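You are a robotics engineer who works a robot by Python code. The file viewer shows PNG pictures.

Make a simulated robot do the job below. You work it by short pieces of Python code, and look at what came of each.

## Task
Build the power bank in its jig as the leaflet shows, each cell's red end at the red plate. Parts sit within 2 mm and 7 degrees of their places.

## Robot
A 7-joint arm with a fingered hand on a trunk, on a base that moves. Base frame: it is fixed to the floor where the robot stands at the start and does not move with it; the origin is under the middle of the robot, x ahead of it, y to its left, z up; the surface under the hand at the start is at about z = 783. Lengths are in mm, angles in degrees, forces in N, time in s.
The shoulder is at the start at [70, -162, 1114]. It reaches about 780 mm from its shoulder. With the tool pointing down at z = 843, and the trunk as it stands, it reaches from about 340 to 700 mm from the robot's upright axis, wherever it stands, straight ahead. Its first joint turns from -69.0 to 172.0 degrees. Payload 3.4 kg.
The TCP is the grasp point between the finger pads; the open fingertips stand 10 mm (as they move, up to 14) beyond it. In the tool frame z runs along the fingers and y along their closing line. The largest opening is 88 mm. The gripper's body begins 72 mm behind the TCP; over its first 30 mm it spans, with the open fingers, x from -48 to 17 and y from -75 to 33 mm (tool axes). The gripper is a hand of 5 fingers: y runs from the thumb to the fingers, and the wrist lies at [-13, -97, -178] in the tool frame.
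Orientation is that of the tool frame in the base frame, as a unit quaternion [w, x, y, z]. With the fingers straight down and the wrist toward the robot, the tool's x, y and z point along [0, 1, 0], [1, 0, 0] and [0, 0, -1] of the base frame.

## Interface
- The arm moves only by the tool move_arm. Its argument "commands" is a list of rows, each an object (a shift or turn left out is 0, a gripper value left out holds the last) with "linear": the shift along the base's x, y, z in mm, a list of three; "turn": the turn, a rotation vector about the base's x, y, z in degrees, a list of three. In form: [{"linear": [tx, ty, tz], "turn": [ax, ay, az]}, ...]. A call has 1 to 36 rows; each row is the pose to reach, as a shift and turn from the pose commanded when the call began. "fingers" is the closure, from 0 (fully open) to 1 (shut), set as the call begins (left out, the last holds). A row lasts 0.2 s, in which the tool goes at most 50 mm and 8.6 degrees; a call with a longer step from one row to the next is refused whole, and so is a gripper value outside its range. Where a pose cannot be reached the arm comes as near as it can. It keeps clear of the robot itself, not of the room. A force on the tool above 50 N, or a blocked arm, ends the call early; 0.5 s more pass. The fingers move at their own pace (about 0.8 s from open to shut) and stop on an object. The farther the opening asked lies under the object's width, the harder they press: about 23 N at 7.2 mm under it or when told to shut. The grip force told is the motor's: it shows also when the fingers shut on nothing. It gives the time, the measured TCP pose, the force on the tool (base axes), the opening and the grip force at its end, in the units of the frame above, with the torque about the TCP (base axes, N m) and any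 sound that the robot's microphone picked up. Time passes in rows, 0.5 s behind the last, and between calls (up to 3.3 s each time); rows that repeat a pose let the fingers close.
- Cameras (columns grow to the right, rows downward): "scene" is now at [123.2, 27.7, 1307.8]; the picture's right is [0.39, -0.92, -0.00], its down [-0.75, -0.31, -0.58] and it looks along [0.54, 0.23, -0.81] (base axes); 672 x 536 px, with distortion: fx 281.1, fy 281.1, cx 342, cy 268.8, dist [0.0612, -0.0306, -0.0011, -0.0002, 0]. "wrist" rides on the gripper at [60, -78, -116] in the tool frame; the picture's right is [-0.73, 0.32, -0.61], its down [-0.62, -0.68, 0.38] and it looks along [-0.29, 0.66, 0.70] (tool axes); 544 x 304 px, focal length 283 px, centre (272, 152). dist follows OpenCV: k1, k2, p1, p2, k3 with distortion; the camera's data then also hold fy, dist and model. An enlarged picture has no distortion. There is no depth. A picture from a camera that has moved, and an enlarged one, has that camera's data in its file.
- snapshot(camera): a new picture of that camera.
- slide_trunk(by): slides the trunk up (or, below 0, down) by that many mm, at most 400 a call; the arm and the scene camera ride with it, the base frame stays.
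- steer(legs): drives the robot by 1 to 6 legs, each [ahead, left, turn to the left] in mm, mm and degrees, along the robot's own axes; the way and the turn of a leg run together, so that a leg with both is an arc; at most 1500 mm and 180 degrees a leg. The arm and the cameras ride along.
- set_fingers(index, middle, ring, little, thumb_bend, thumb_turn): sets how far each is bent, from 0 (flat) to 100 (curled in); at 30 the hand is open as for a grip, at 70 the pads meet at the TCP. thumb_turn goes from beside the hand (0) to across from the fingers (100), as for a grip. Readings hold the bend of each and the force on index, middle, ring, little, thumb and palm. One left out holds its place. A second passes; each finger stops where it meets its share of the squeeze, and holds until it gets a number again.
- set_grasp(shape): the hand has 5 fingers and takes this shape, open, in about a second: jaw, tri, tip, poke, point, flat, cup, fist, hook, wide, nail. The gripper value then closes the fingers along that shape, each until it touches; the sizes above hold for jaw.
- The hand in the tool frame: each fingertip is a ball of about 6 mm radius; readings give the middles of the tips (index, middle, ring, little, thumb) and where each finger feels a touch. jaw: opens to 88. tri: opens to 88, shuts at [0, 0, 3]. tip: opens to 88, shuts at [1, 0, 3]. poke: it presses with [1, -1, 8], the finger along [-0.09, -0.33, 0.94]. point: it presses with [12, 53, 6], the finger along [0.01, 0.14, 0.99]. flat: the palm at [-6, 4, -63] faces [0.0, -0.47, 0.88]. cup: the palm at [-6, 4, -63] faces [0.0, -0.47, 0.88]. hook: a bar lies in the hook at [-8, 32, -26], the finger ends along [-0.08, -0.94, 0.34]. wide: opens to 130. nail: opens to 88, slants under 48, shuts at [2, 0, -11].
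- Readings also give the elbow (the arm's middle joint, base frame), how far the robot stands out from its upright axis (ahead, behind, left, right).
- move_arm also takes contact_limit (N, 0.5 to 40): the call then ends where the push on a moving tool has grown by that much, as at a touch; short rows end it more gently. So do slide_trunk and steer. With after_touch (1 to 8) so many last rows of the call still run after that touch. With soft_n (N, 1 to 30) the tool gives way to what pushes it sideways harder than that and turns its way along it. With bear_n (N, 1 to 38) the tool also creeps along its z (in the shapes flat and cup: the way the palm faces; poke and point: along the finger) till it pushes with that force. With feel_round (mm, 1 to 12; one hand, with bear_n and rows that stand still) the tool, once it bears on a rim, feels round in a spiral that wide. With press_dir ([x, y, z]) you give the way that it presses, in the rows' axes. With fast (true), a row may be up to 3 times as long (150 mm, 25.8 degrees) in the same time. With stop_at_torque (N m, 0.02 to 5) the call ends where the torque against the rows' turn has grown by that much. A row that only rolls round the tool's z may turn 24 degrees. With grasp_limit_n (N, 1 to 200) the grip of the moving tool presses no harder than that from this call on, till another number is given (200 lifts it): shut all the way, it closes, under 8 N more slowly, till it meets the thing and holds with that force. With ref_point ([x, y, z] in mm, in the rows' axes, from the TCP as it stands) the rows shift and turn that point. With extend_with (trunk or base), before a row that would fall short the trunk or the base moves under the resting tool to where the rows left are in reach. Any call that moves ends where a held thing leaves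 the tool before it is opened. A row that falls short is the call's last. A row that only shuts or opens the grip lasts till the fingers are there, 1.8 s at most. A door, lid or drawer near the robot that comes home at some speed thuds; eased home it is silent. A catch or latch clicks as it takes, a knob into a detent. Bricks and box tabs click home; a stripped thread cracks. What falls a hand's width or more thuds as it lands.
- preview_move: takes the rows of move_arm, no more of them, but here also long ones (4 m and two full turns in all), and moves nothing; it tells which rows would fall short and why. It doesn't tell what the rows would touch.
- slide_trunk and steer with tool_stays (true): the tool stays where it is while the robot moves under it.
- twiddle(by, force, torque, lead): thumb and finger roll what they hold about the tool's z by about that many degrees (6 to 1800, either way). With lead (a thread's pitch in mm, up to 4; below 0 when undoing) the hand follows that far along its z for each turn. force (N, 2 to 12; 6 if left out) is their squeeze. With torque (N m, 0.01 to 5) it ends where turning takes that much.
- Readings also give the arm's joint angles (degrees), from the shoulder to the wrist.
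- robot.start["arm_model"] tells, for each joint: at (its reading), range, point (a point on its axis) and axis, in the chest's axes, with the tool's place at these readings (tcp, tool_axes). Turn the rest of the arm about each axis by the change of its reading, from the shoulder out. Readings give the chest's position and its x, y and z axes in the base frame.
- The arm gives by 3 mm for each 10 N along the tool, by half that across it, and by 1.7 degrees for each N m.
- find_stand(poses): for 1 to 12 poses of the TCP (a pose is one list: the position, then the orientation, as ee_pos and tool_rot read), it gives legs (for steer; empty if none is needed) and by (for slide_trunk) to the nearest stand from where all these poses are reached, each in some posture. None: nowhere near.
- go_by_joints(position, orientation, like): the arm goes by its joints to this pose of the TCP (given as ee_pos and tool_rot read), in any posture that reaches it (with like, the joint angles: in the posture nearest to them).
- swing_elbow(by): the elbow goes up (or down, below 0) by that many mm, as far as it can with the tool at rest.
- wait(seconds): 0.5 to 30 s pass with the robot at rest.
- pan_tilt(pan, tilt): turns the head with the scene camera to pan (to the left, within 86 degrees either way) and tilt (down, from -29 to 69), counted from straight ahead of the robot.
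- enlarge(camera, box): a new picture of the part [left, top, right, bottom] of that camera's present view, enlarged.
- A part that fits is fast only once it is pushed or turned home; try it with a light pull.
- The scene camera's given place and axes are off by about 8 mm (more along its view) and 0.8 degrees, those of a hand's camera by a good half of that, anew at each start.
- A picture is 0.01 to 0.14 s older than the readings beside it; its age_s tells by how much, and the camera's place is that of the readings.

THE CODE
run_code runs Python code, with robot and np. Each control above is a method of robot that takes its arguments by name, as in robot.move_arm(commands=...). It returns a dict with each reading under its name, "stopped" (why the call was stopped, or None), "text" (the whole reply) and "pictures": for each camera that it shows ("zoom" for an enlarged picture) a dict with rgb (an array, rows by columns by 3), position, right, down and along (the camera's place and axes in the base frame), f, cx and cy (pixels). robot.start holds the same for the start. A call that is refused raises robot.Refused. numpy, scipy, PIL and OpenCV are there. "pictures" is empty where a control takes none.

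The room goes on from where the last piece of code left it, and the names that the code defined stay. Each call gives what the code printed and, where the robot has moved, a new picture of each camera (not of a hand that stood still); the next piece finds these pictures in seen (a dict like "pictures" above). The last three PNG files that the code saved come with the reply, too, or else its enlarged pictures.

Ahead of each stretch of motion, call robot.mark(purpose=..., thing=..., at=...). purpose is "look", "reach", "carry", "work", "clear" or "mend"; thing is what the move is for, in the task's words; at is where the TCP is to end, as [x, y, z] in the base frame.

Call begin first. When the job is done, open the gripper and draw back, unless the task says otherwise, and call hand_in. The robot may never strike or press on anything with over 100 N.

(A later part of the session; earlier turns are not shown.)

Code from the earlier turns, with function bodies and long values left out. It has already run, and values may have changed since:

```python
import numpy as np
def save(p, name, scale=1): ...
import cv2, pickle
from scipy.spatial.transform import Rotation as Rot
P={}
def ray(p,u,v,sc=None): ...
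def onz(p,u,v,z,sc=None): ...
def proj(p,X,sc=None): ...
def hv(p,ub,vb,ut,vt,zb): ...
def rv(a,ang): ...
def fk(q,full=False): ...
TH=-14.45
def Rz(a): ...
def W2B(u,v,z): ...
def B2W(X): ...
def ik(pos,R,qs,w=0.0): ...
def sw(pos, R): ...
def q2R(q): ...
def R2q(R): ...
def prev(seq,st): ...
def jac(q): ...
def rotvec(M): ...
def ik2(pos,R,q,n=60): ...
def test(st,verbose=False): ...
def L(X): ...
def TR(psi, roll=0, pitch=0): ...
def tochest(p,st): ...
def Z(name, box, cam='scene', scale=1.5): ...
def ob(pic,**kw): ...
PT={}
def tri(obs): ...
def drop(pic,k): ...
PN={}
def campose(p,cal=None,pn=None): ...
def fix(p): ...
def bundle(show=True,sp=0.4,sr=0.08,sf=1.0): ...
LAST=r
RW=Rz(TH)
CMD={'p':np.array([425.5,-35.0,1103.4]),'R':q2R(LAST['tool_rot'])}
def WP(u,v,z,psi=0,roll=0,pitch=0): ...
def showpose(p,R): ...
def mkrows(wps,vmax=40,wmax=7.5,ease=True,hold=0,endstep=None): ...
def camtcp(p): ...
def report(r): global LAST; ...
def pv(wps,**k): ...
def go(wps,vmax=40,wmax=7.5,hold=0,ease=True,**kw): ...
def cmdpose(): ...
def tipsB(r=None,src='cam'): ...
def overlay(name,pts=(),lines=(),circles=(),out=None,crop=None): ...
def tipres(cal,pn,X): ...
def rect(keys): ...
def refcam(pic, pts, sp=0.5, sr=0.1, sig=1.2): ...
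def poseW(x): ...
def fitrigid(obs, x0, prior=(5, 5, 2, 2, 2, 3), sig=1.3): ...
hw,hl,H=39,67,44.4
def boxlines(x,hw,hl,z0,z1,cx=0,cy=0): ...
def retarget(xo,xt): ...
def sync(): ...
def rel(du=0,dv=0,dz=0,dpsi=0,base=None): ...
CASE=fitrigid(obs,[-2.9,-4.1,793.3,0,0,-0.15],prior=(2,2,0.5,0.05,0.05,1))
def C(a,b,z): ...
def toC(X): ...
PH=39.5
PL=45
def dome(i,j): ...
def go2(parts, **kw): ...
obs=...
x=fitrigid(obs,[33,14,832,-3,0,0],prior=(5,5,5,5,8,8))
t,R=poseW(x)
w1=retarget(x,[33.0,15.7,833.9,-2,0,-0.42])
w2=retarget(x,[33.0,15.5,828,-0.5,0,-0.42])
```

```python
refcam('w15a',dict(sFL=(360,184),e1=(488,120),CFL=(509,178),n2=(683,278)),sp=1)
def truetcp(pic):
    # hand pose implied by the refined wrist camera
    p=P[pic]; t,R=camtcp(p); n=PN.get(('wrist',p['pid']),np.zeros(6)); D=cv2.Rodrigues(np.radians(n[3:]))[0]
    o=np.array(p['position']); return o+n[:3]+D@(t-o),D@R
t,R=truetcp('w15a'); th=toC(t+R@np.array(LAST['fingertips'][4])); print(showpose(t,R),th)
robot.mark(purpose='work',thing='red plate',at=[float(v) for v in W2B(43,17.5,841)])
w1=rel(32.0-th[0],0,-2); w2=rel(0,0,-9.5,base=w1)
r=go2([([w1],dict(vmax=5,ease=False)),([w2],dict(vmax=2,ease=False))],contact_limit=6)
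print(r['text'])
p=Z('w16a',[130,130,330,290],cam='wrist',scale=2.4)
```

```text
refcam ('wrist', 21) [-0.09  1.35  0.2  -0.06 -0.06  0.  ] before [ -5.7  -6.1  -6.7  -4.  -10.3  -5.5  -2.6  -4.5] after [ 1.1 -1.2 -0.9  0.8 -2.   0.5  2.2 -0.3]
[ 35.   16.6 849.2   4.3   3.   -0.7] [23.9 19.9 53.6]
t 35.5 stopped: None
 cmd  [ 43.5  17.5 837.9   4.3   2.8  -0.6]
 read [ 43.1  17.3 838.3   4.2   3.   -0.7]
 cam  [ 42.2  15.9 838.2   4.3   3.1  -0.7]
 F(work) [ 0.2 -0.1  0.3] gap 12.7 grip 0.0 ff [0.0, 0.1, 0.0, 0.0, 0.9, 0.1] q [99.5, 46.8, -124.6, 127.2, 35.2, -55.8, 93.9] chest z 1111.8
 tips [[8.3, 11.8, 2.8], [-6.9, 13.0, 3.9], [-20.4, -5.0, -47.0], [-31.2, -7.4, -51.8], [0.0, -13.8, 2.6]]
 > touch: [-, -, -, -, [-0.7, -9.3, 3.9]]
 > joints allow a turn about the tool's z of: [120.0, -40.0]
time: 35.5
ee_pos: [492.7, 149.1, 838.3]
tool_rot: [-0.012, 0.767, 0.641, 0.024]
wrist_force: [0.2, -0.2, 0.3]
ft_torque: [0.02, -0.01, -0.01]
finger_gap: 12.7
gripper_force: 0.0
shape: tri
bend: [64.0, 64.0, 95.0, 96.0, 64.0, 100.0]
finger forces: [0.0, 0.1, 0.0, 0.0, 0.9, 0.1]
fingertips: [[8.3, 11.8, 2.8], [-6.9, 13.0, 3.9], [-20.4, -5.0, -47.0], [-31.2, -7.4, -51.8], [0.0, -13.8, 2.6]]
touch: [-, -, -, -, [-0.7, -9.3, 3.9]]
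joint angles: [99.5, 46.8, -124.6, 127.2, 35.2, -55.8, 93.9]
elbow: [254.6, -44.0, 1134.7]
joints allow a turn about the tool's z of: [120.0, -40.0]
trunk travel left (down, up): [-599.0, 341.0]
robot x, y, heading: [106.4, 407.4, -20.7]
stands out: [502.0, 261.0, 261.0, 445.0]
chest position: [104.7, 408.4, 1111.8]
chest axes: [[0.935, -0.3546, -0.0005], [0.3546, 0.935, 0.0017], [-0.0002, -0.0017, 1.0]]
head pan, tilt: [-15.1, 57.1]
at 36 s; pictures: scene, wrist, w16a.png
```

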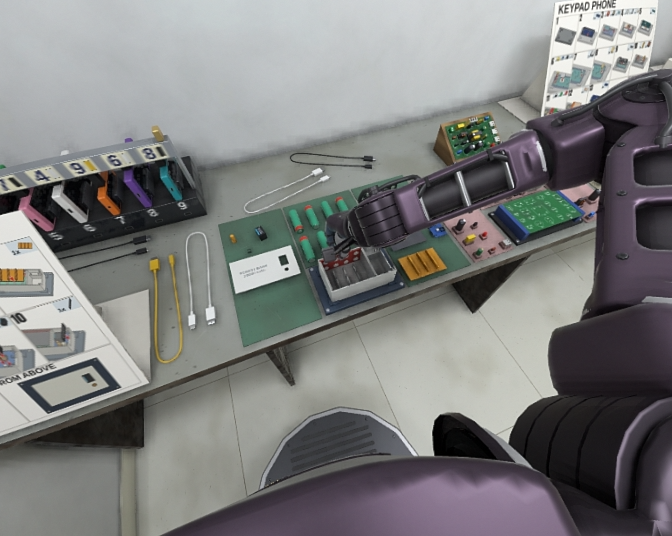

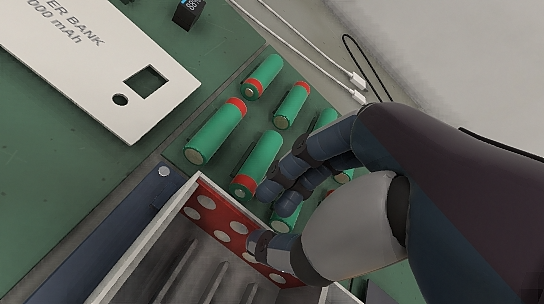

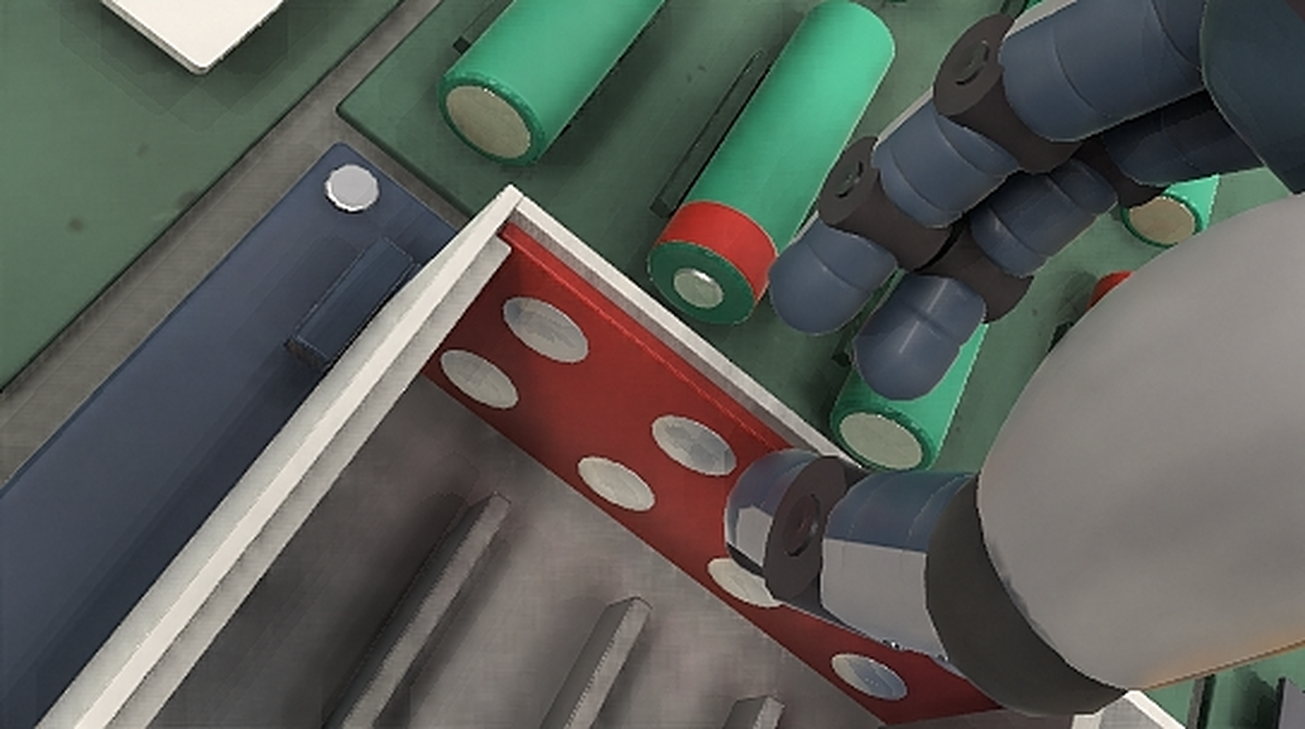

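```python
w1=rel(0.8,0,4); w1b=rel(2.4,0,4.5); w2=rel(0,0,-6.5,base=w1b)
r=go2([([w1,w1b],dict(vmax=4,ease=False)),([w2],dict(vmax=2,ease=False))],contact_limit=6)
p=Z('w17a',[130,130,330,290],cam='wrist',scale=2.4)
```

```text
t 36.9 stopped: None
 cmd  [ 45.9  17.5 835.9   4.3   2.8  -0.6]
 read [ 44.9  17.6 840.3   4.    3.1  -0.5]
 cam  [ 46.2  16.4 838.7   4.2   3.   -0.7]
 F(work) [-2.2 -0.5  5.2] gap 12.8 grip 0.2 ff [0.1, 0.1, 0.0, 0.0, 5.3, 0.0] q [99.5, 46.6, -124.3, 126.5, 35.7, -55.5, 93.4] chest z 1111.5
 tips [[8.3, 11.8, 2.8], [-6.9, 13.0, 3.9], [-20.4, -5.0, -47.0], [-31.2, -7.4, -51.8], [0.0, -13.8, 2.6]]
 > touch: [-, -, -, -, [-0.5, -11.0, 5.0]]
 > joints allow a turn about the tool's z of: [120.0, -40.0]
at 37 s; pictures: scene, wrist, w17a.png
```

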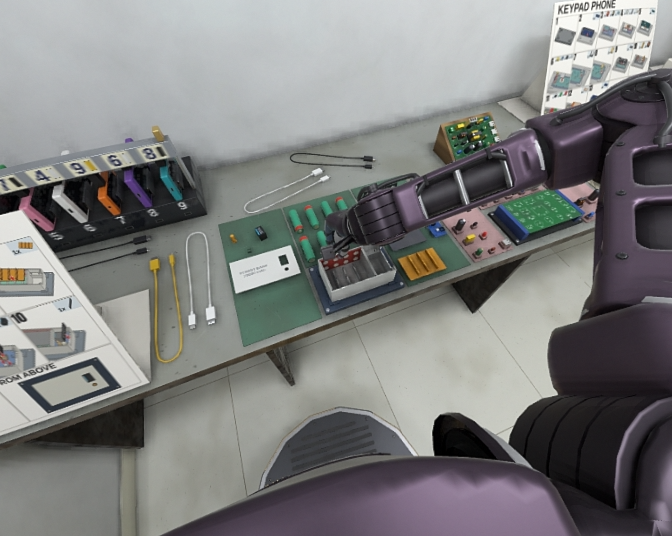

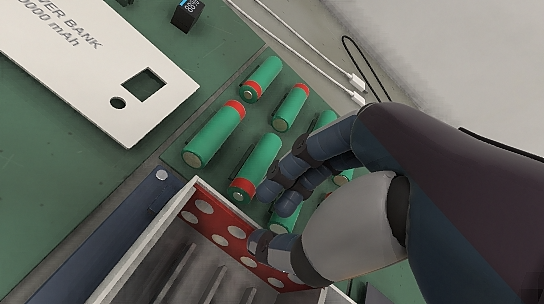

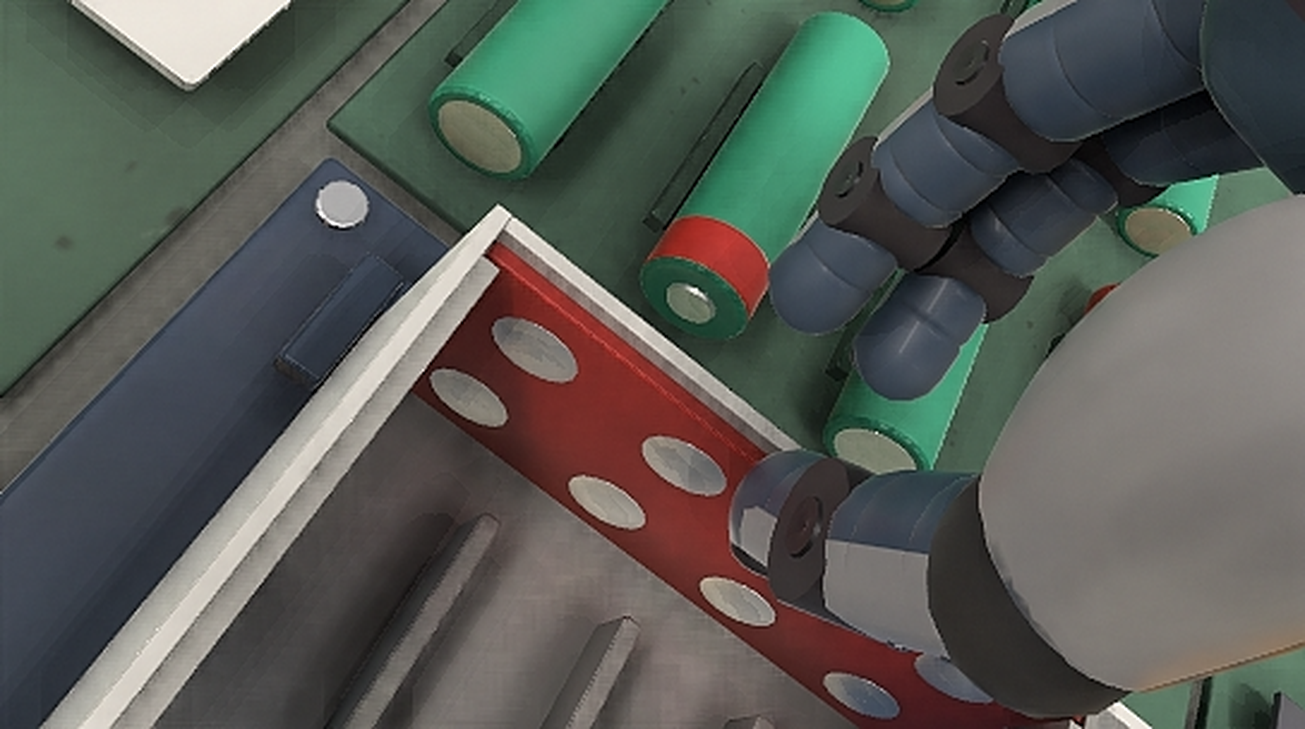

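```python
refcam('w17a',dict(sFL=(342,204.5),e1=(481,138),CFL=(499,203),n2=(689,303)),sp=1)
t,R=truetcp('w17a'); print(showpose(t,R),toC(t+R@np.array(LAST['fingertips'][4])))
obs=[('w17a',dome(0,0),(469,397)),('w17a',dome(0,1),(535,349)),('w17a',dome(1,0),(606,502)),('w17a',dome(1,1),(684,465)),('w17a',dome(2,0),(737,601)),('w17a',dome(3,0),(860,696))]
x=fitrigid(obs,[33,15.3,794.7,0,0,-0.45],prior=(1,1,3,2,2,1)); print(toC(poseW(x)[0]))
r=go2([([rel(-0.8,0,-3)],dict(vmax=1.5,ease=False))],contact_limit=7)
```

```text
refcam ('wrist', 23) [-1.88  0.99  0.38 -0.01 -0.06  0.07] before [-11.1   5.7 -11.4   2.5 -13.6   9.3  -4.9   5. ] after [ 0.7  0.  -1.9 -1.9 -0.8  1.8  2.1 -0.4]
[ 44.3  17.  839.2   4.3   3.   -0.8] [33.3 20.4 43.6]
fit [ 32.79  15.52 795.26   0.06   0.37  -0.55] +- [0.27 0.27 0.6  0.32 0.45 0.23] res [-0.1 -0.   0.2 -0.1  0.5 -0.  -0.4  0.1 -0.3  0.4  0.1 -0.4]
[35.5 19.8  2.5]
t 37.8 stopped: None
 cmd  [ 45.1  17.5 832.9   4.3   2.8  -0.6]
 read [ 43.6  17.1 832.9   4.2   3.2  -0.4]
 cam  [ 44.2  16.7 833.4   4.2   3.1  -0.6]
 F(work) [-2.9 -0.3  1.6] gap 12.7 grip 0.1 ff [0.0, 0.0, 0.1, 0.1, 3.0, 0.0] q [98.5, 46.4, -124.3, 126.4, 34.6, -55.7, 93.9] chest z 1111.4
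 tips [[8.3, 11.8, 2.8], [-6.9, 13.0, 3.9], [-20.4, -5.0, -47.0], [-31.2, -7.4, -51.8], [-0.7, -15.6, 2.6]]
 > touch: [-, -, -, -, [0.1, -10.0, 3.0]]
 > joints allow a turn about the tool's z of: [120.0, -40.0]
at 38 s; pictures: scene, wrist
```

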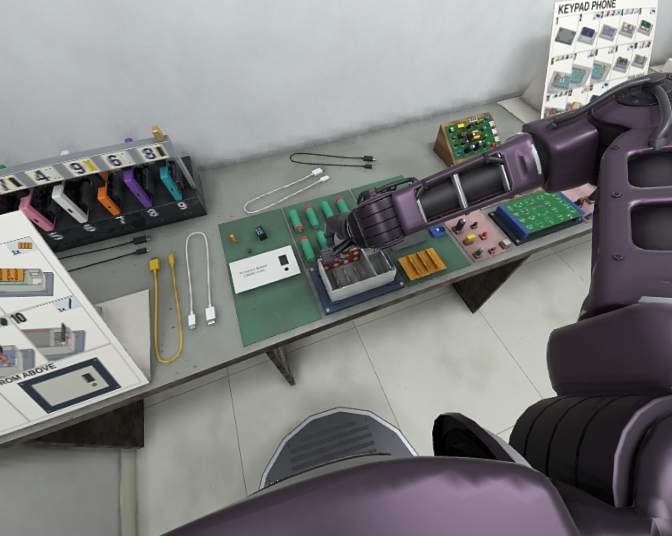

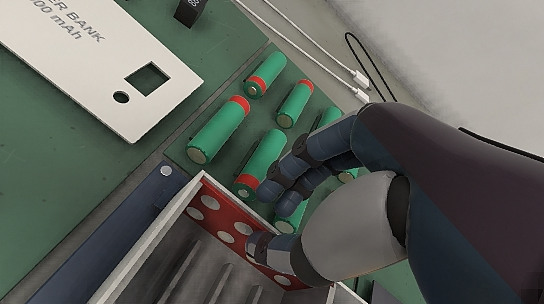

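```python
def pvlong(wps):
    rows=[{'linear':[float(v) for v in p-CMD['p']],'turn':[float(v) for v in np.degrees(Rot.from_matrix(R@CMD['R'].T).as_rotvec())]} for p,R in wps]
    r=robot.preview_move(commands=rows); print(r['text'].split('\n')[0])
for ro in [0,-6,-12]:
    pvlong([rel(-4,0,25),WP(190,-152,860,0,ro),WP(192,-152,820,0,ro),WP(192,-152,850,0,ro),WP(120,-100,885,60,ro),WP(30,-30,890,125,ro),WP(-38,15,882,184,ro),WP(-38,15,849,184,ro),WP(-38,15,849,189,ro)])
st=(*B2W([105,408.4,0])[:2],-20.77-TH,1111.4); print(st)
for ro in [0,-6,-12]:
    q=np.array(LAST['joint angles'])
    for p in [(192,-152,820,0,ro),(120,-100,885,60,ro),(30,-30,890,125,ro),(-38,15,882,184,ro),(-38,15,849,184,ro)]:
        q,e,m,el=ik2(*tochest(p,st),q,50); print(p,q.round(),round(e,1),round(m))
```

```text
would fall short: row 9 (row 9: joint 4 at its end (1 is at the shoulder); short by 1.0 mm and 183.0 degrees; another posture of the arm reaches the last pose; with extend_with the robot looks for a place from which the rows are in reach)
would fall short: row 9 (row 9: joint 4 at its end (1 is at the shoulder); short by 2.0 mm and 184.0 degrees; another posture of the arm reaches the last pose; with extend_with the robot looks for a place from which the rows are in reach)
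would fall short: row 9 (row 9: joint 4 at its end (1 is at the shoulder); short by 2.0 mm and 187.0 degrees; another posture of the arm reaches the last pose; with extend_with the robot looks for a place from which the rows are in reach)
(np.float64(-396.9953931322215), np.float64(171.66626876527877), -6.32, 1111.4)
(192, -152, 820, 0, 0) [  88.   47. -111.   76.   72.  -35.   36.] 0.0 36
(120, -100, 885, 60, 0) [ 89.  54. -99.  80. 120. -54. -52.] 0.0 27
(30, -30, 890, 125, 0) [ 104.   43. -121.   86.  141.  -75. -105.] 0.0 6
(-38, 15, 882, 184, 0) [ 114.   24. -135.  101.  138.  -79. -140.] 0.0 2
(-38, 15, 849, 184, 0) [ 108.   24. -135.  100.  134.  -77. -139.] 0.0 4
(192, -152, 820, 0, -6) [  88.   46. -111.   78.   62.  -40.   43.] 0.0 36
(120, -100, 885, 60, -6) [  91.   57. -101.   87.  114.  -48.  -49.] 0.0 33
(30, -30, 890, 125, -6) [ 102.   47. -117.   90.  138.  -72. -106.] 0.0 9
(-38, 15, 882, 184, -6) [ 112.   27. -134.  101.  138.  -79. -144.] 0.0 2
(-38, 15, 849, 184, -6) [ 107.   27. -133.  100.  134.  -77. -144.] 0.0 4
(192, -152, 820, 0, -12) [  88.   45. -112.   80.   55.  -44.   47.] 0.0 35
(120, -100, 885, 60, -12) [  93.   59. -105.   93.  107.  -42.  -45.] 0.0 39
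(30, -30, 890, 125, -12) [  99.   51. -112.   94.  135.  -69. -108.] 0.0 12
(-38, 15, 882, 184, -12) [ 111.   31. -132.  101.  139.  -79. -149.] 0.0 2
(-38, 15, 849, 184, -12) [ 105.   31. -131.   99.  135.  -77. -149.] 0.0 4
at 38 s; pictures: scene, wrist
```

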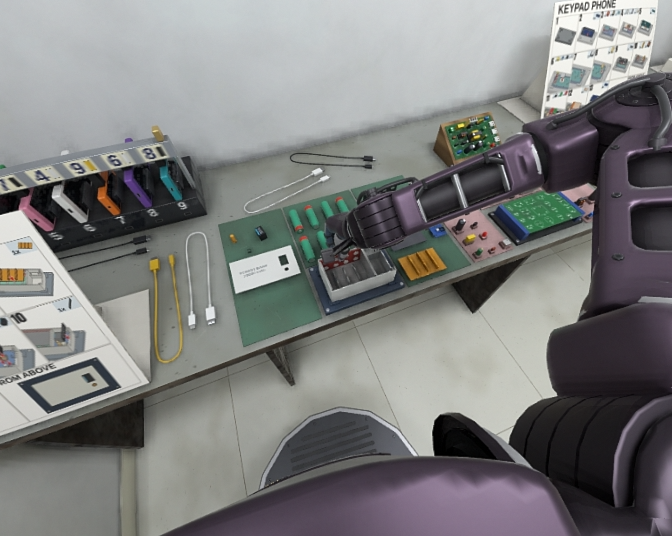

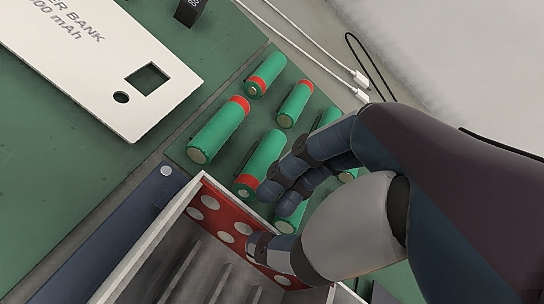

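```python
robot.mark(purpose='clear',thing='red plate',at=[float(v) for v in W2B(41,17,860)])
r=go2([([rel(-4,0,0.5),rel(-4.5,0,20)],dict(vmax=12,ease=False))])
robot.mark(purpose='reach',thing='black plate',at=[float(v) for v in W2B(192,-152,820)])
r=go([WP(70,-20,872,3,2),WP(185,-147,858,0),WP(192,-151,836,0)],fingers=0.8,hold=1)
p=Z('w19a',[150,130,330,280],cam='wrist',scale=2.2); overlay('w19a',pts=[PT[k] for k in ['k1','k4','k5','k8','kBL','pBL','pSq','mC_fl','mB_fr']],circles=[(x,6) for x in tipsB()[[0,1,4]]])
```

```text
t 38.7 stopped: None
 cmd  [ 40.6  17.5 852.9   4.3   2.8  -0.6]
 read [ 38.8  16.8 853.4   4.2   3.1  -0.6]
 cam  [ 39.7  15.8 853.8   4.3   3.2  -0.8]
 F(work) [-2.   0.4 -0.3] gap 12.2 grip 0.0 ff [0.1, 0.1, 0.0, 0.0, 0.9, 0.1] q [101.5, 47.8, -123.5, 128.9, 38.0, -56.9, 92.3] chest z 1112.7
 tips [[8.3, 11.8, 2.8], [-6.9, 13.0, 3.9], [-20.4, -5.0, -47.0], [-31.2, -7.4, -51.8], [0.7, -11.6, 1.8]]
 > touch: [-, -, -, -, [0.1, -4.7, 3.9]]
 > joints allow a turn about the tool's z of: [120.0, -40.0]
t 40.8 stopped: None
 cmd  [ 192. -151.  836.    0.    0.    0.]
 read [ 193.  -151.4  835.1    0.2    0.1   -0.2]
 cam  [ 192.4 -154.4  836.4    0.1    0.2   -0.3]
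 F(work) [ 0.3 -0.7 -0.2] gap 15.8 grip 0.0 ff [0.0, 0.0, 0.0, 0.2, 0.0, 0.0] q [96.0, 45.9, -121.5, 77.3, 76.2, -31.8, 38.7] chest z 1113.0
 tips [[7.9, 13.8, 2.6], [-6.9, 14.6, 3.8], [-20.4, -5.0, -47.0], [-31.2, -7.4, -51.8], [0.2, -15.4, 3.0]]
 > joints allow a turn about the tool's z of: [100.0, 0.0]
at 41 s; pictures: scene, wrist, w19a.png
```

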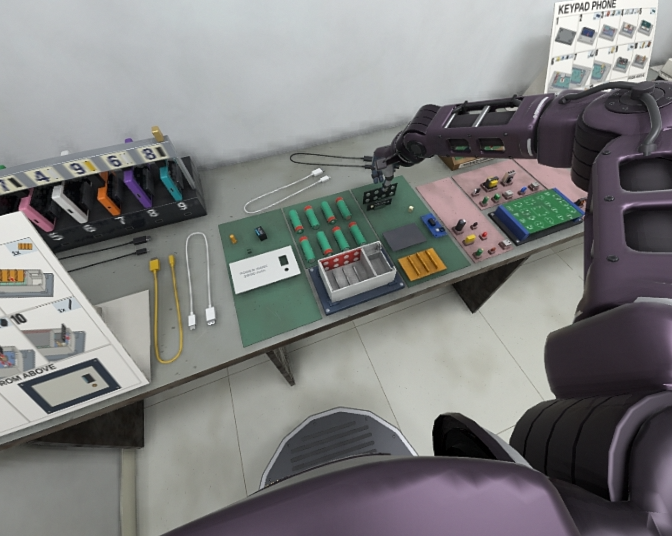

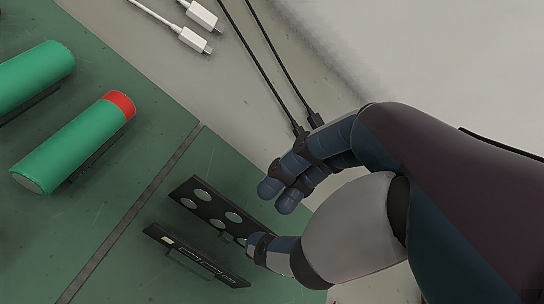

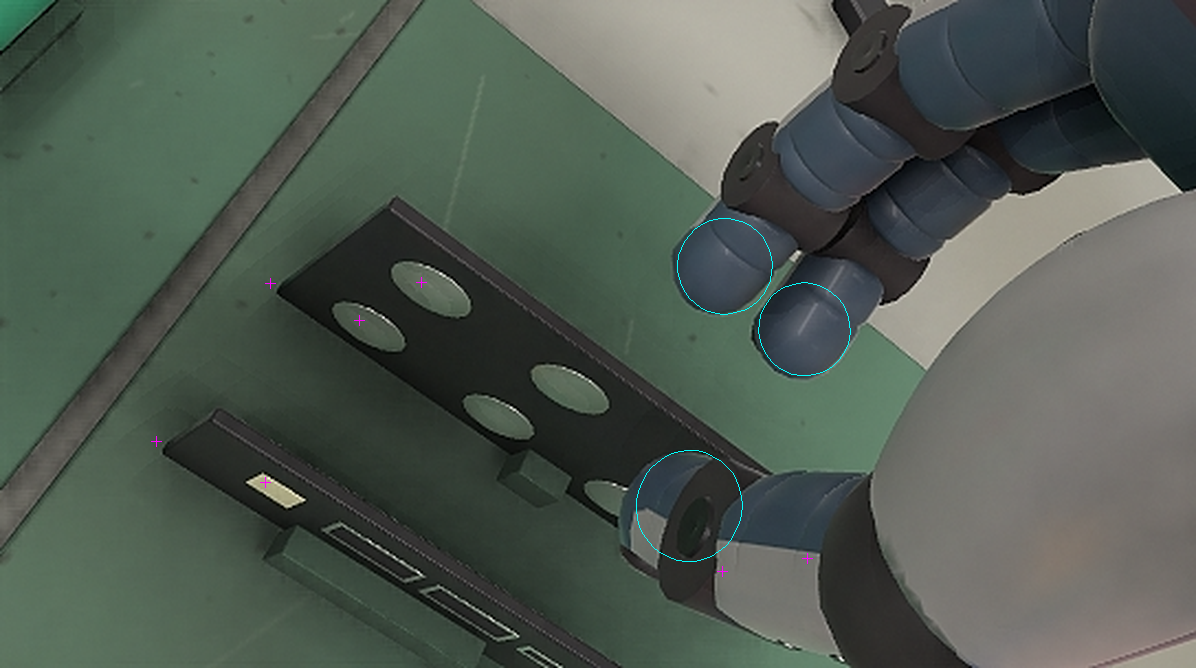

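```python
p=Z('s19a',[300,230,405,315],scale=1.9)
refcam('w19a',dict(k1=(431,290),k5=(369,327),kBL=(277,291),pBL=(163,451),pSq=(276,491)),sp=1.2)
print(showpose(*truetcp('w19a')))
```

```text
refcam ('wrist', 26) [ 0.89  1.04 -1.07  0.02 -0.04 -0.02] before [ -9.3  -7.9  -9.4  -6.3  -6.3  -7.8  -6.6  -9.5 -10.2  -8.2] after [-0.  -0.3 -1.2  1.   1.2 -0.8  1.3 -0.9 -1.5  0.8]
[ 193.  -153.2  835.3    0.1    0.2   -0.4]
at 41 s; pictures: s19a.png
```

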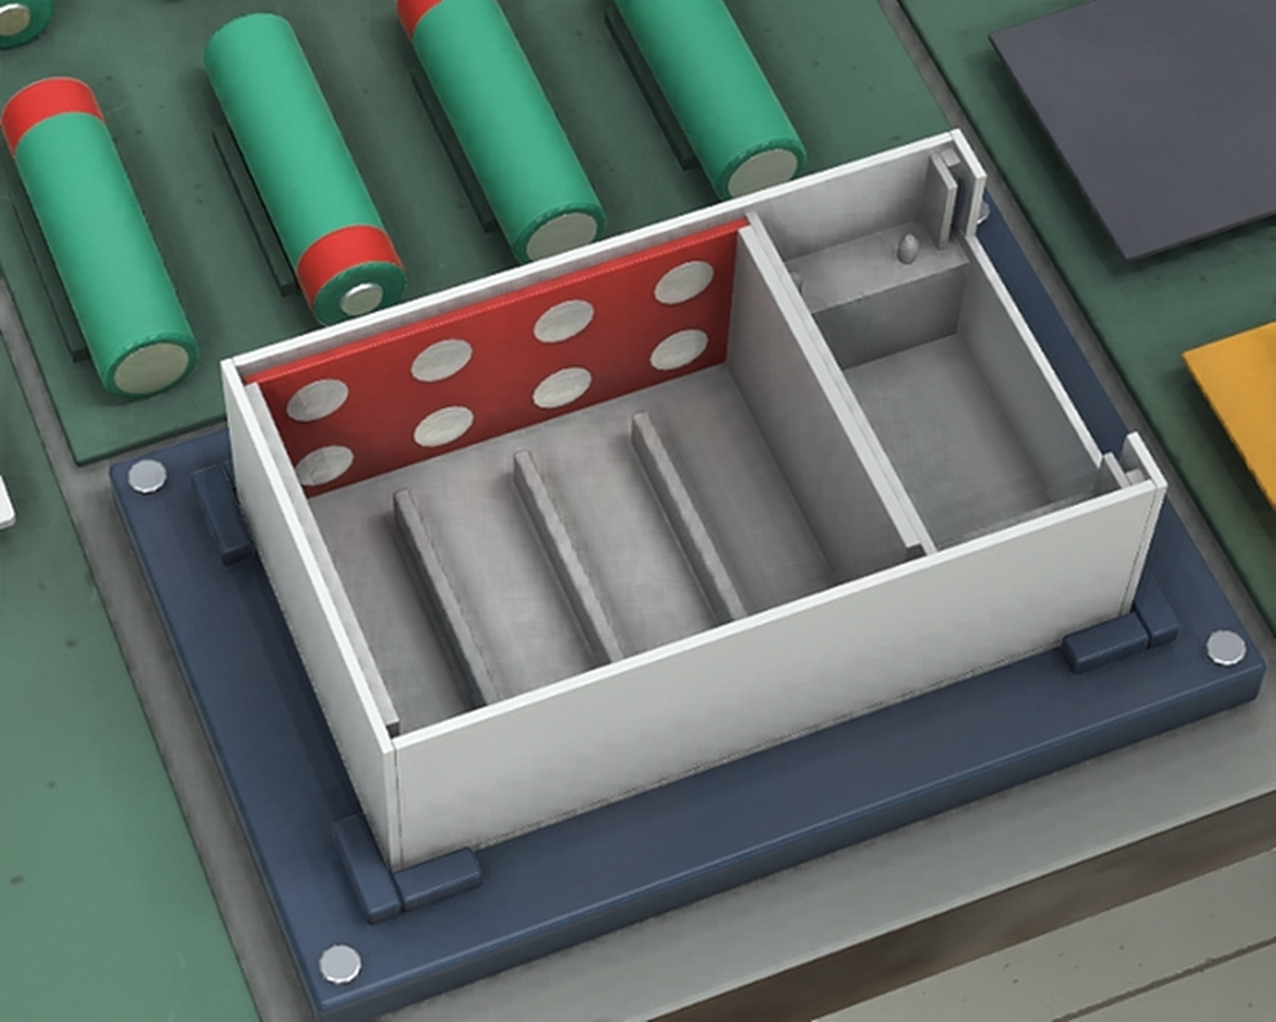

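```python
r=go([WP(191.4,-150.5,820.4,0)],vmax=12)
r=go([rel()],fingers=1.0,grasp_limit_n=12)
def path_unwrap(rows):
    out=[];prev=np.zeros(3)
    for w in rows:
        t=np.array(w['turn']); n=np.linalg.norm(t)
        if n>90 and t@prev<0: t=t*(n-360)/n
        prev=t; out.append({'linear':w['linear'],'turn':[float(v) for v in t]})
    return out
_mk=mkrows
def mkrows(*a,**k): return path_unwrap(_mk(*a,**k))
tg=B2W(C(-35.6,19.55,0)); print(tg)
wps=[rel(0,0,14),WP(175,-138,865,15),WP(120,-100,890,60),WP(30,-30,892,125),WP(-30,10,886,172),WP(tg[0]+1,tg[1],880,181)]
pv(wps,vmax=35,wmax=8)
```

```text
t 41.7 stopped: None
 cmd  [ 191.4 -150.5  820.4    0.     0.     0. ]
 read [ 193.2 -152.2  819.9    0.1    0.3   -0.2]
 cam  [ 192.4 -153.5  818.7    0.1    0.1   -0.3]
 F(work) [-0.3 -0.5  0.8] gap 15.8 grip 0.1 ff [0.0, 0.1, 0.1, 0.0, 0.0, 0.0] q [93.7, 45.4, -121.3, 76.3, 74.3, -30.2, 40.1] chest z 1113.0
 tips [[7.9, 13.8, 2.6], [-6.9, 14.6, 3.8], [-20.4, -5.0, -47.0], [-31.2, -7.4, -51.8], [0.2, -15.4, 3.0]]
 > joints allow a turn about the tool's z of: [100.0, 0.0]
t 43.4 stopped: None
 cmd  [ 191.4 -150.5  820.4    0.     0.     0. ]
 read [ 192.6 -151.9  820.1    0.2    0.1   -0.2]
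 cam  [ 192.1 -152.   820.8    0.3    0.1   -0.3]
 F(work) [1.2 1.1 0.8] gap 0.0 grip 12.0 ff [5.5, 7.1, 0.1, 0.0, 10.8, 0.0] q [93.8, 45.6, -121.3, 76.7, 74.0, -30.3, 40.3] chest z 1112.0
 tips [[5.7, 5.0, 4.4], [-7.3, 4.5, 4.1], [-21.3, -6.0, -52.2], [-30.4, -6.2, -57.3], [0.0, -5.4, 2.1]]
 > mean force: [0.78, 0.23, 0.15]
 > touch: [[6.4, 1.0, 4.2], [-8.1, 1.2, 4.0], -, -, [0.2, -1.9, 1.6]]
 > joints allow a turn about the tool's z of: [100.0, 0.0]
[-38.3  15.8 792.7]
25 rows: every row is in reach
at 43 s; pictures: scene, wrist
```

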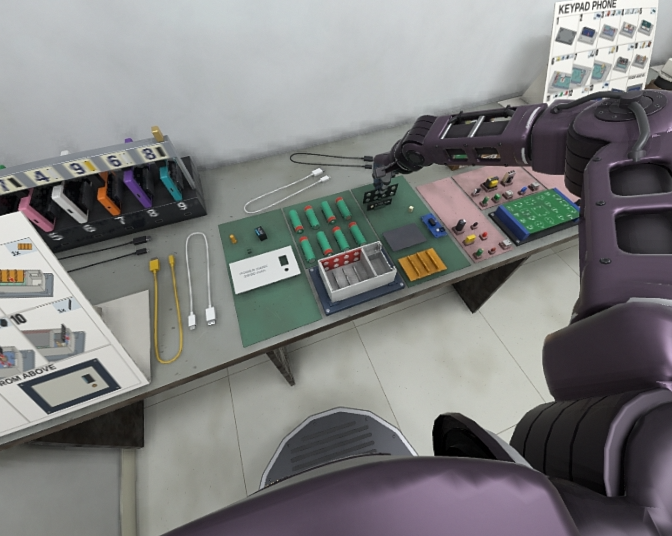

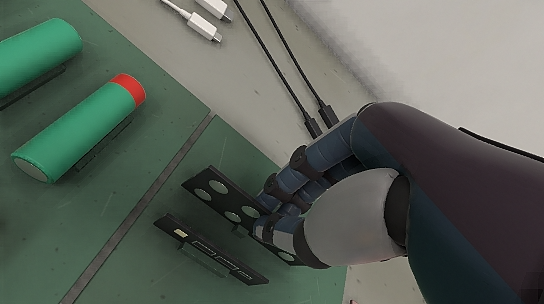

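```python
robot.mark(purpose='carry',thing='black plate',at=[float(v) for v in W2B(tg[0],tg[1],849)])
wps[0]=rel(0,0,20)
r=go(wps,vmax=35,wmax=8,hold=1)
p=Z('w22a',[130,130,330,290],cam='wrist',scale=2.4)
p=Z('s22a',[300,230,405,315],scale=1.9)
```

```text
t 48.8 stopped: None
 cmd  [ -37.3   15.8  880.  -179.     0.     0. ]
 read [ -36.7   15.1  880.1 -179.1   -0.     0.2]
 cam  [ -36.3   14.2  881.1 -179.1   -0.    -0. ]
 F(work) [-0.4 -0.2  0.2] gap 0.0 grip 11.9 ff [5.7, 6.1, 0.0, 0.0, 11.9, 0.1] q [110.8, 25.9, -131.6, 100.9, 135.6, -80.5, -135.5] chest z 1112.8
 tips [[5.7, 5.0, 4.4], [-8.1, 4.0, 4.3], [-20.6, -4.0, -55.5], [-30.9, -4.8, -58.6], [-0.8, -5.4, 3.4]]
 > touch: [[5.3, 1.4, 2.4], [-8.5, 1.6, 4.3], -, -, [-1.1, -1.1, 3.6]]
 > joints allow a turn about the tool's z of: [100.0, -70.0]
at 49 s; pictures: scene, wrist, w22a.png, s22a.png
```

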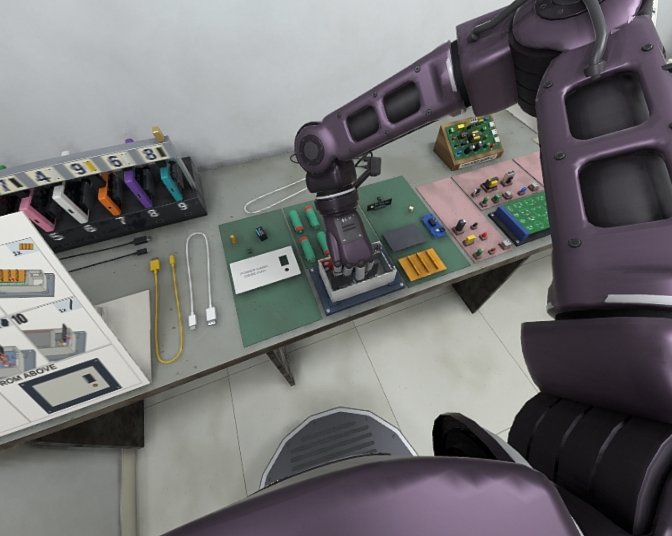

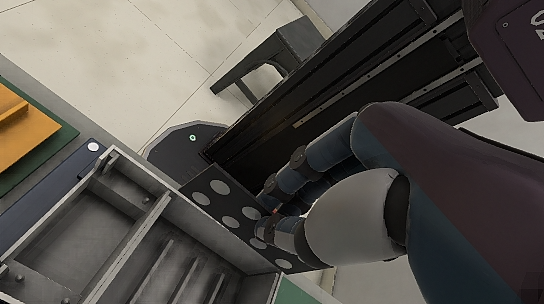

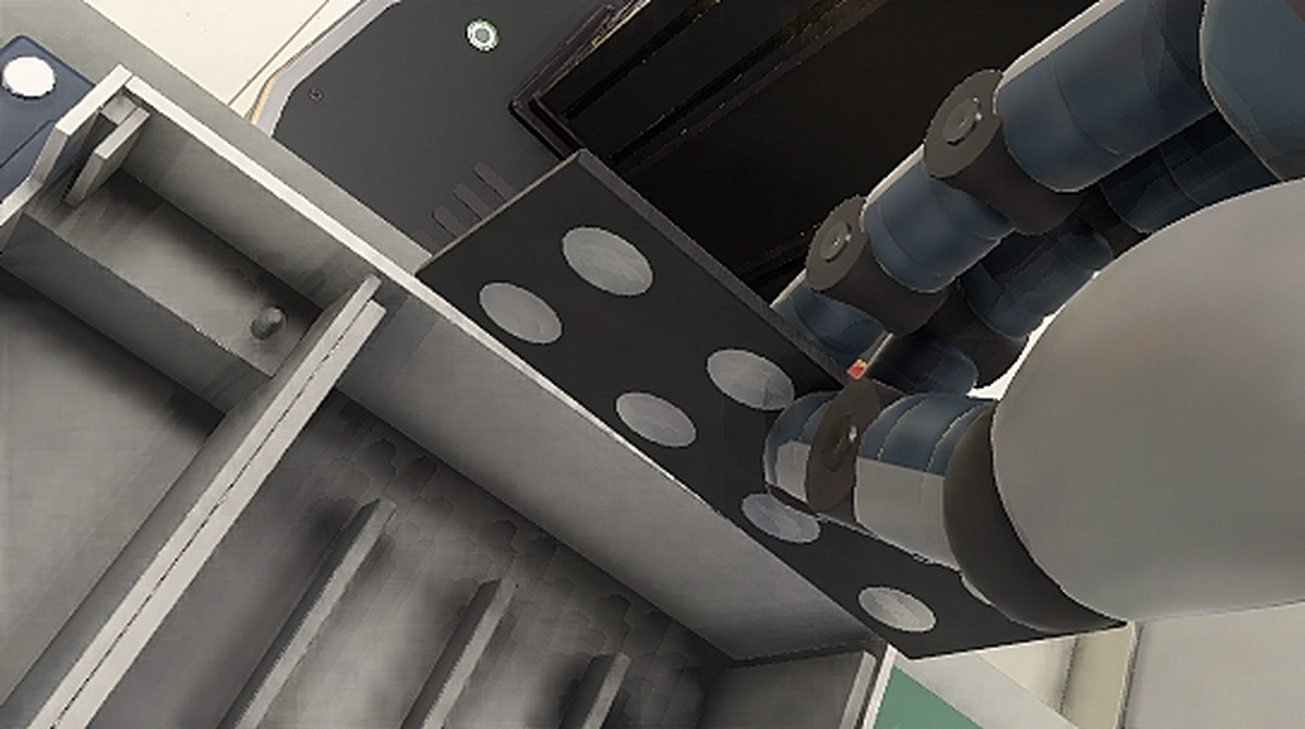

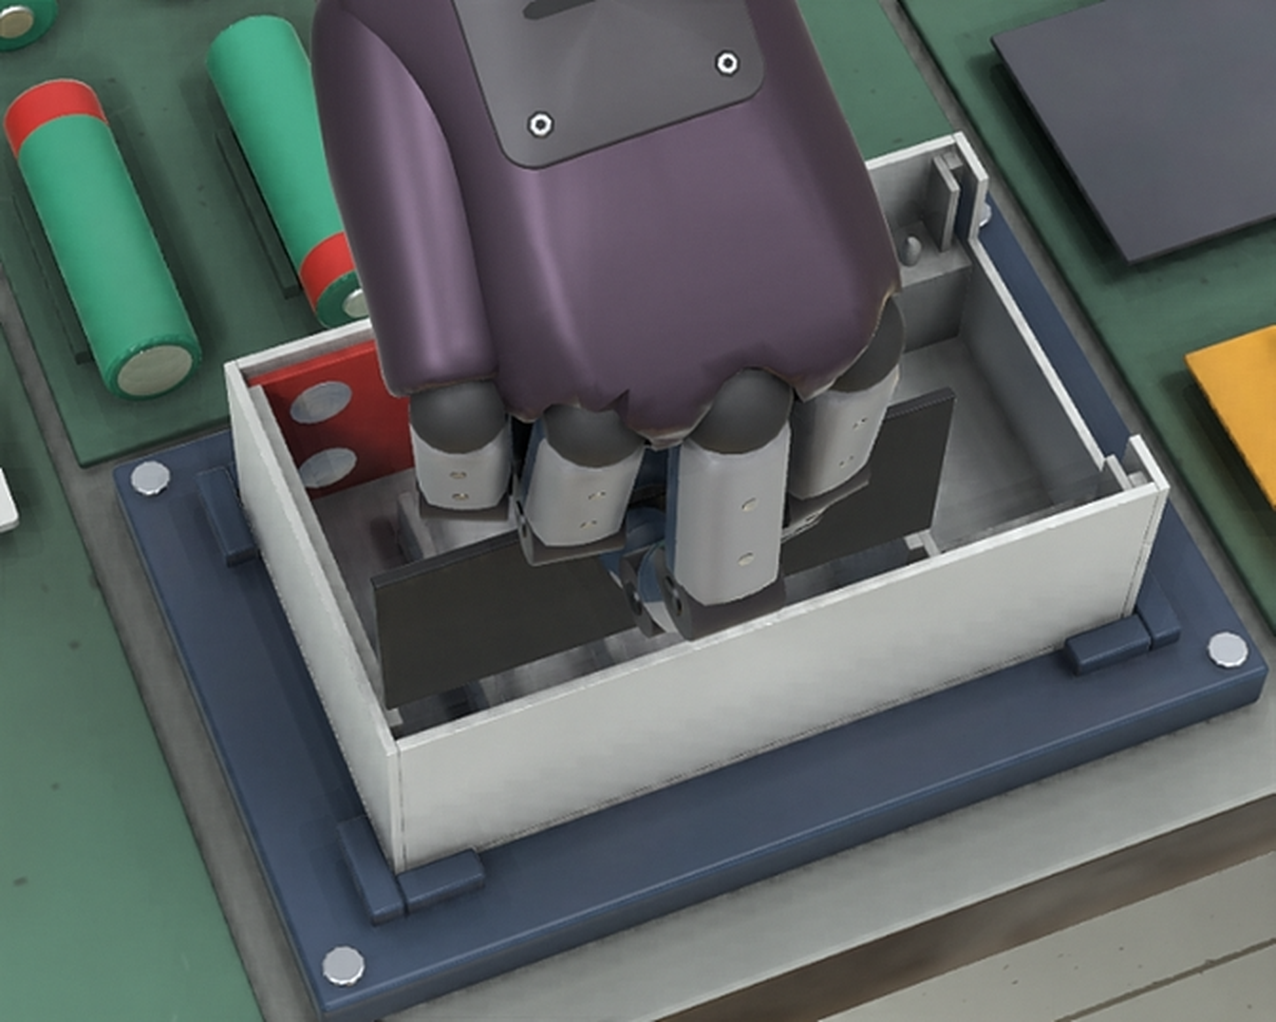

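```python
refcam('s22a',dict(sFL=(149.5,478),sNR=(1228,650),sNL=(344,965),e1=(155,371),CFL=(224,362),CFR=(961,131),CNR=(1169,488),CNL=(389,747)))
# inner marks of the case (case frame)
PT['iwRn']=C(-33.9,-23.7,42); PT['iwLn']=C(-33.9,62.6,42); PT['divn']=C(-37.1,-28,42)
refcam('w22a',dict(sNR=(29,77),CNR=(120,65),iwRn=(386,310),iwLn=(864,652)),sp=1.2,sr=0.12)
print(showpose(*truetcp('w22a')))
obs=[('s22a',(1,-PL,PH),(375,586)),('s22a',(1,-PL,0),(385,710)),('s22a',(1,PL,PH),(955,398)),('s22a',(1,PL,0),(931,528)),
('w22a',dome(0,0),(520,313)),('w22a',dome(0,1),(607,261)),('w22a',dome(1,0),(655,419)),('w22a',dome(1,1),(750,380)),('w22a',dome(3,0),(896,609)),('w22a',(-1,PL,0),(416,276)),('w22a',(-1,-PL,0),(910,659)),('w22a',(-1,PL,PH),(575,160))]
def poseW(x): return W2B(*x[:3]), RW@Rot.from_rotvec(np.radians([x[3],x[4],0])).as_matrix()@Rz(x[5])
x=fitrigid(obs,[-37,15,845,0,0,178],prior=(5,5,5,5,8,8))
t,R=poseW(x); print('ends in case frame',toC(t+R@[0,45,0]),toC(t+R@[0,-45,0]))
overlay('w22a',lines=boxlines(x,1,PL,0,PH)+boxlines(CASE,37.1,65,2,H)+boxlines(CASE,33.9,43.15,2,42,0,19.45))
```

```text
refcam ('scene', 29) [-0.58  0.13 -0.06 -0.15  0.04  0.04] before [ 8.1 -1.3  8.  -4.2  7.8 -2.1  5.6 -1.7  7.7  1.5  8.2  0.6  8.9 -4.   7.1  6.5] after [ 0.8 -1.4 -0.3 -2.4 -0.6 -2.2 -1.4 -1.7  0.6  1.4  1.2  2.3  0.9 -2.4 -1.   6.3]
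refcam ('wrist', 29) [-3.88  3.27 -1.68  0.05  0.13 -0.09] before [ 38.4  -8.7  43.   -9.8  30.2 -14.7  14.7 -22. ] after [ 0.5 -0.2  1.2 -0.4 -1.1  0.9 -0.4 -0.5]
[ -41.    16.5  879.6 -179.2   -0.    -0.2]
fit [-37.74  16.44 844.15  -1.75  -2.04 178.42] +- [0.09 0.07 0.1  0.1  0.2  0.09] res [ 0.7  0.9  3.3  0.1  1.9 -0.3  0.8  1.6  1.7  0.5  1.1  1.2  1.8  1.3  1.5  0.6  1.3  1.4 -2.3 -1.1 -0.7  1.1 -1.7 -0. ]
ends in case frame [-36.  -24.8  52.7] [-34.2  65.1  50.1]
at 49 s; pictures: w22a.png
```

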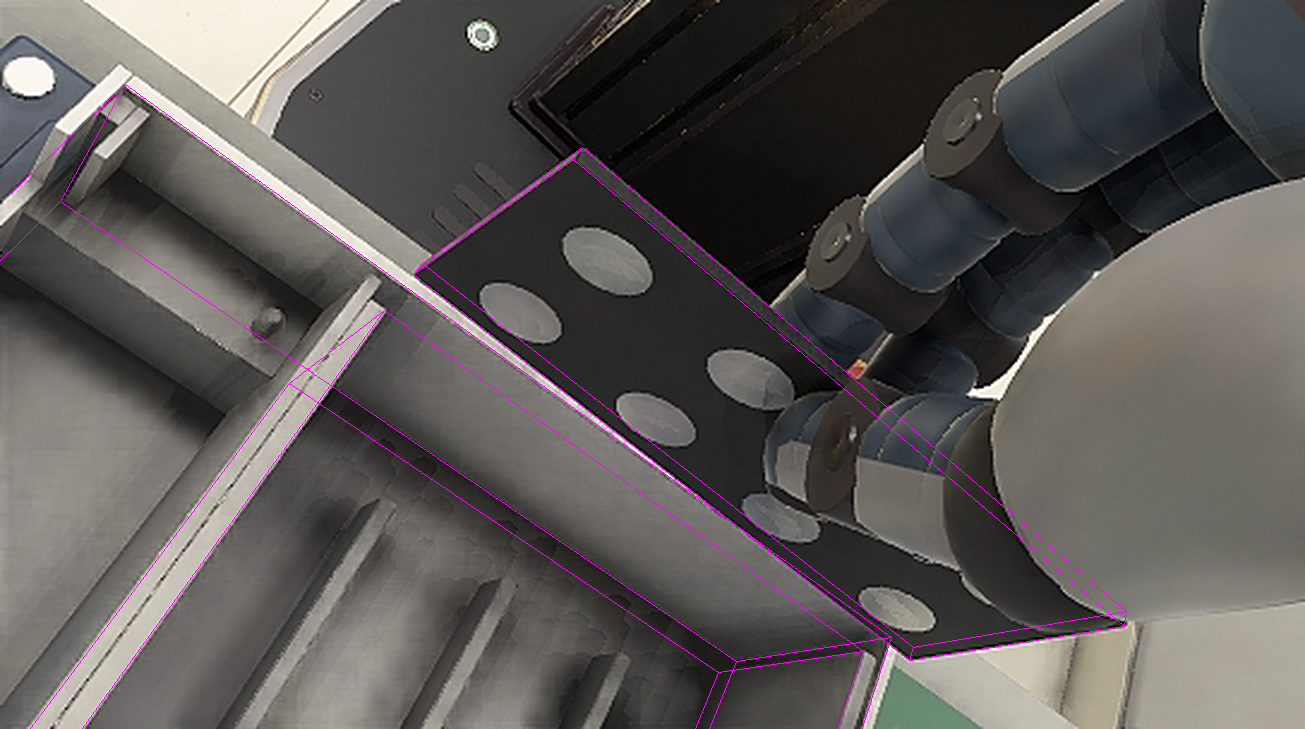

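```python
def CX(a,b,z,tu=0,tv=0,yaw=0): return np.r_[B2W(C(a,b,z)),tu,tv,CASE[5]+yaw]
wA=retarget(x,CX(-34.7,17,48.5,-2.6,-1,180)); wB=retarget(x,CX(-34.8,17,42.8,-3,-0.5,180)); wC=retarget(x,CX(-35.7,17,42.6,-3,-0.5,180))
print(showpose(*wA),showpose(*wC)); pvlong([wA,wB,wC,retarget(x,CX(-35.7,19.6,17,0,0,180))])
r=go2([([wA,wB],dict(vmax=3,wmax=1.5,ease=False)),([wC],dict(ease=False))],contact_limit=3)
p=Z('w23a',[130,130,330,290],cam='wrist',scale=2.4)
p=Z('s23a',[300,230,405,315],scale=1.9)
```

```text
[ -36.2   13.2  877.1 -177.9    0.9   -1.1] [ -36.9   13.5  871.2 -177.9    1.2   -1.6]
every row is in reach
t 50.3 stopped: None
 cmd  [ -36.9   13.5  871.2 -177.9    1.2   -1.6]
 read [ -37.8   12.7  873.2 -178.1    1.3   -1.3]
 cam  [ -37.    11.3  872.5 -178.     1.4   -1.5]
 F(work) [ 0.3 -0.2  0.2] gap 0.0 grip 12.5 ff [6.0, 6.1, 0.0, 0.1, 12.1, 0.0] q [110.1, 23.7, -133.3, 99.2, 136.1, -81.0, -136.8] chest z 1112.6
 tips [[6.6, 4.9, 3.2], [-8.1, 4.0, 4.3], [-20.6, -4.0, -55.5], [-30.9, -4.8, -58.6], [-0.8, -5.4, 3.4]]
 > touch: [[5.9, 0.8, 2.6], [-7.6, 1.0, 4.0], -, -, [-0.8, -0.8, 3.9]]
 > joints allow a turn about the tool's z of: [100.0, -60.0]
at 50 s; pictures: scene, wrist, w23a.png, s23a.png
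```

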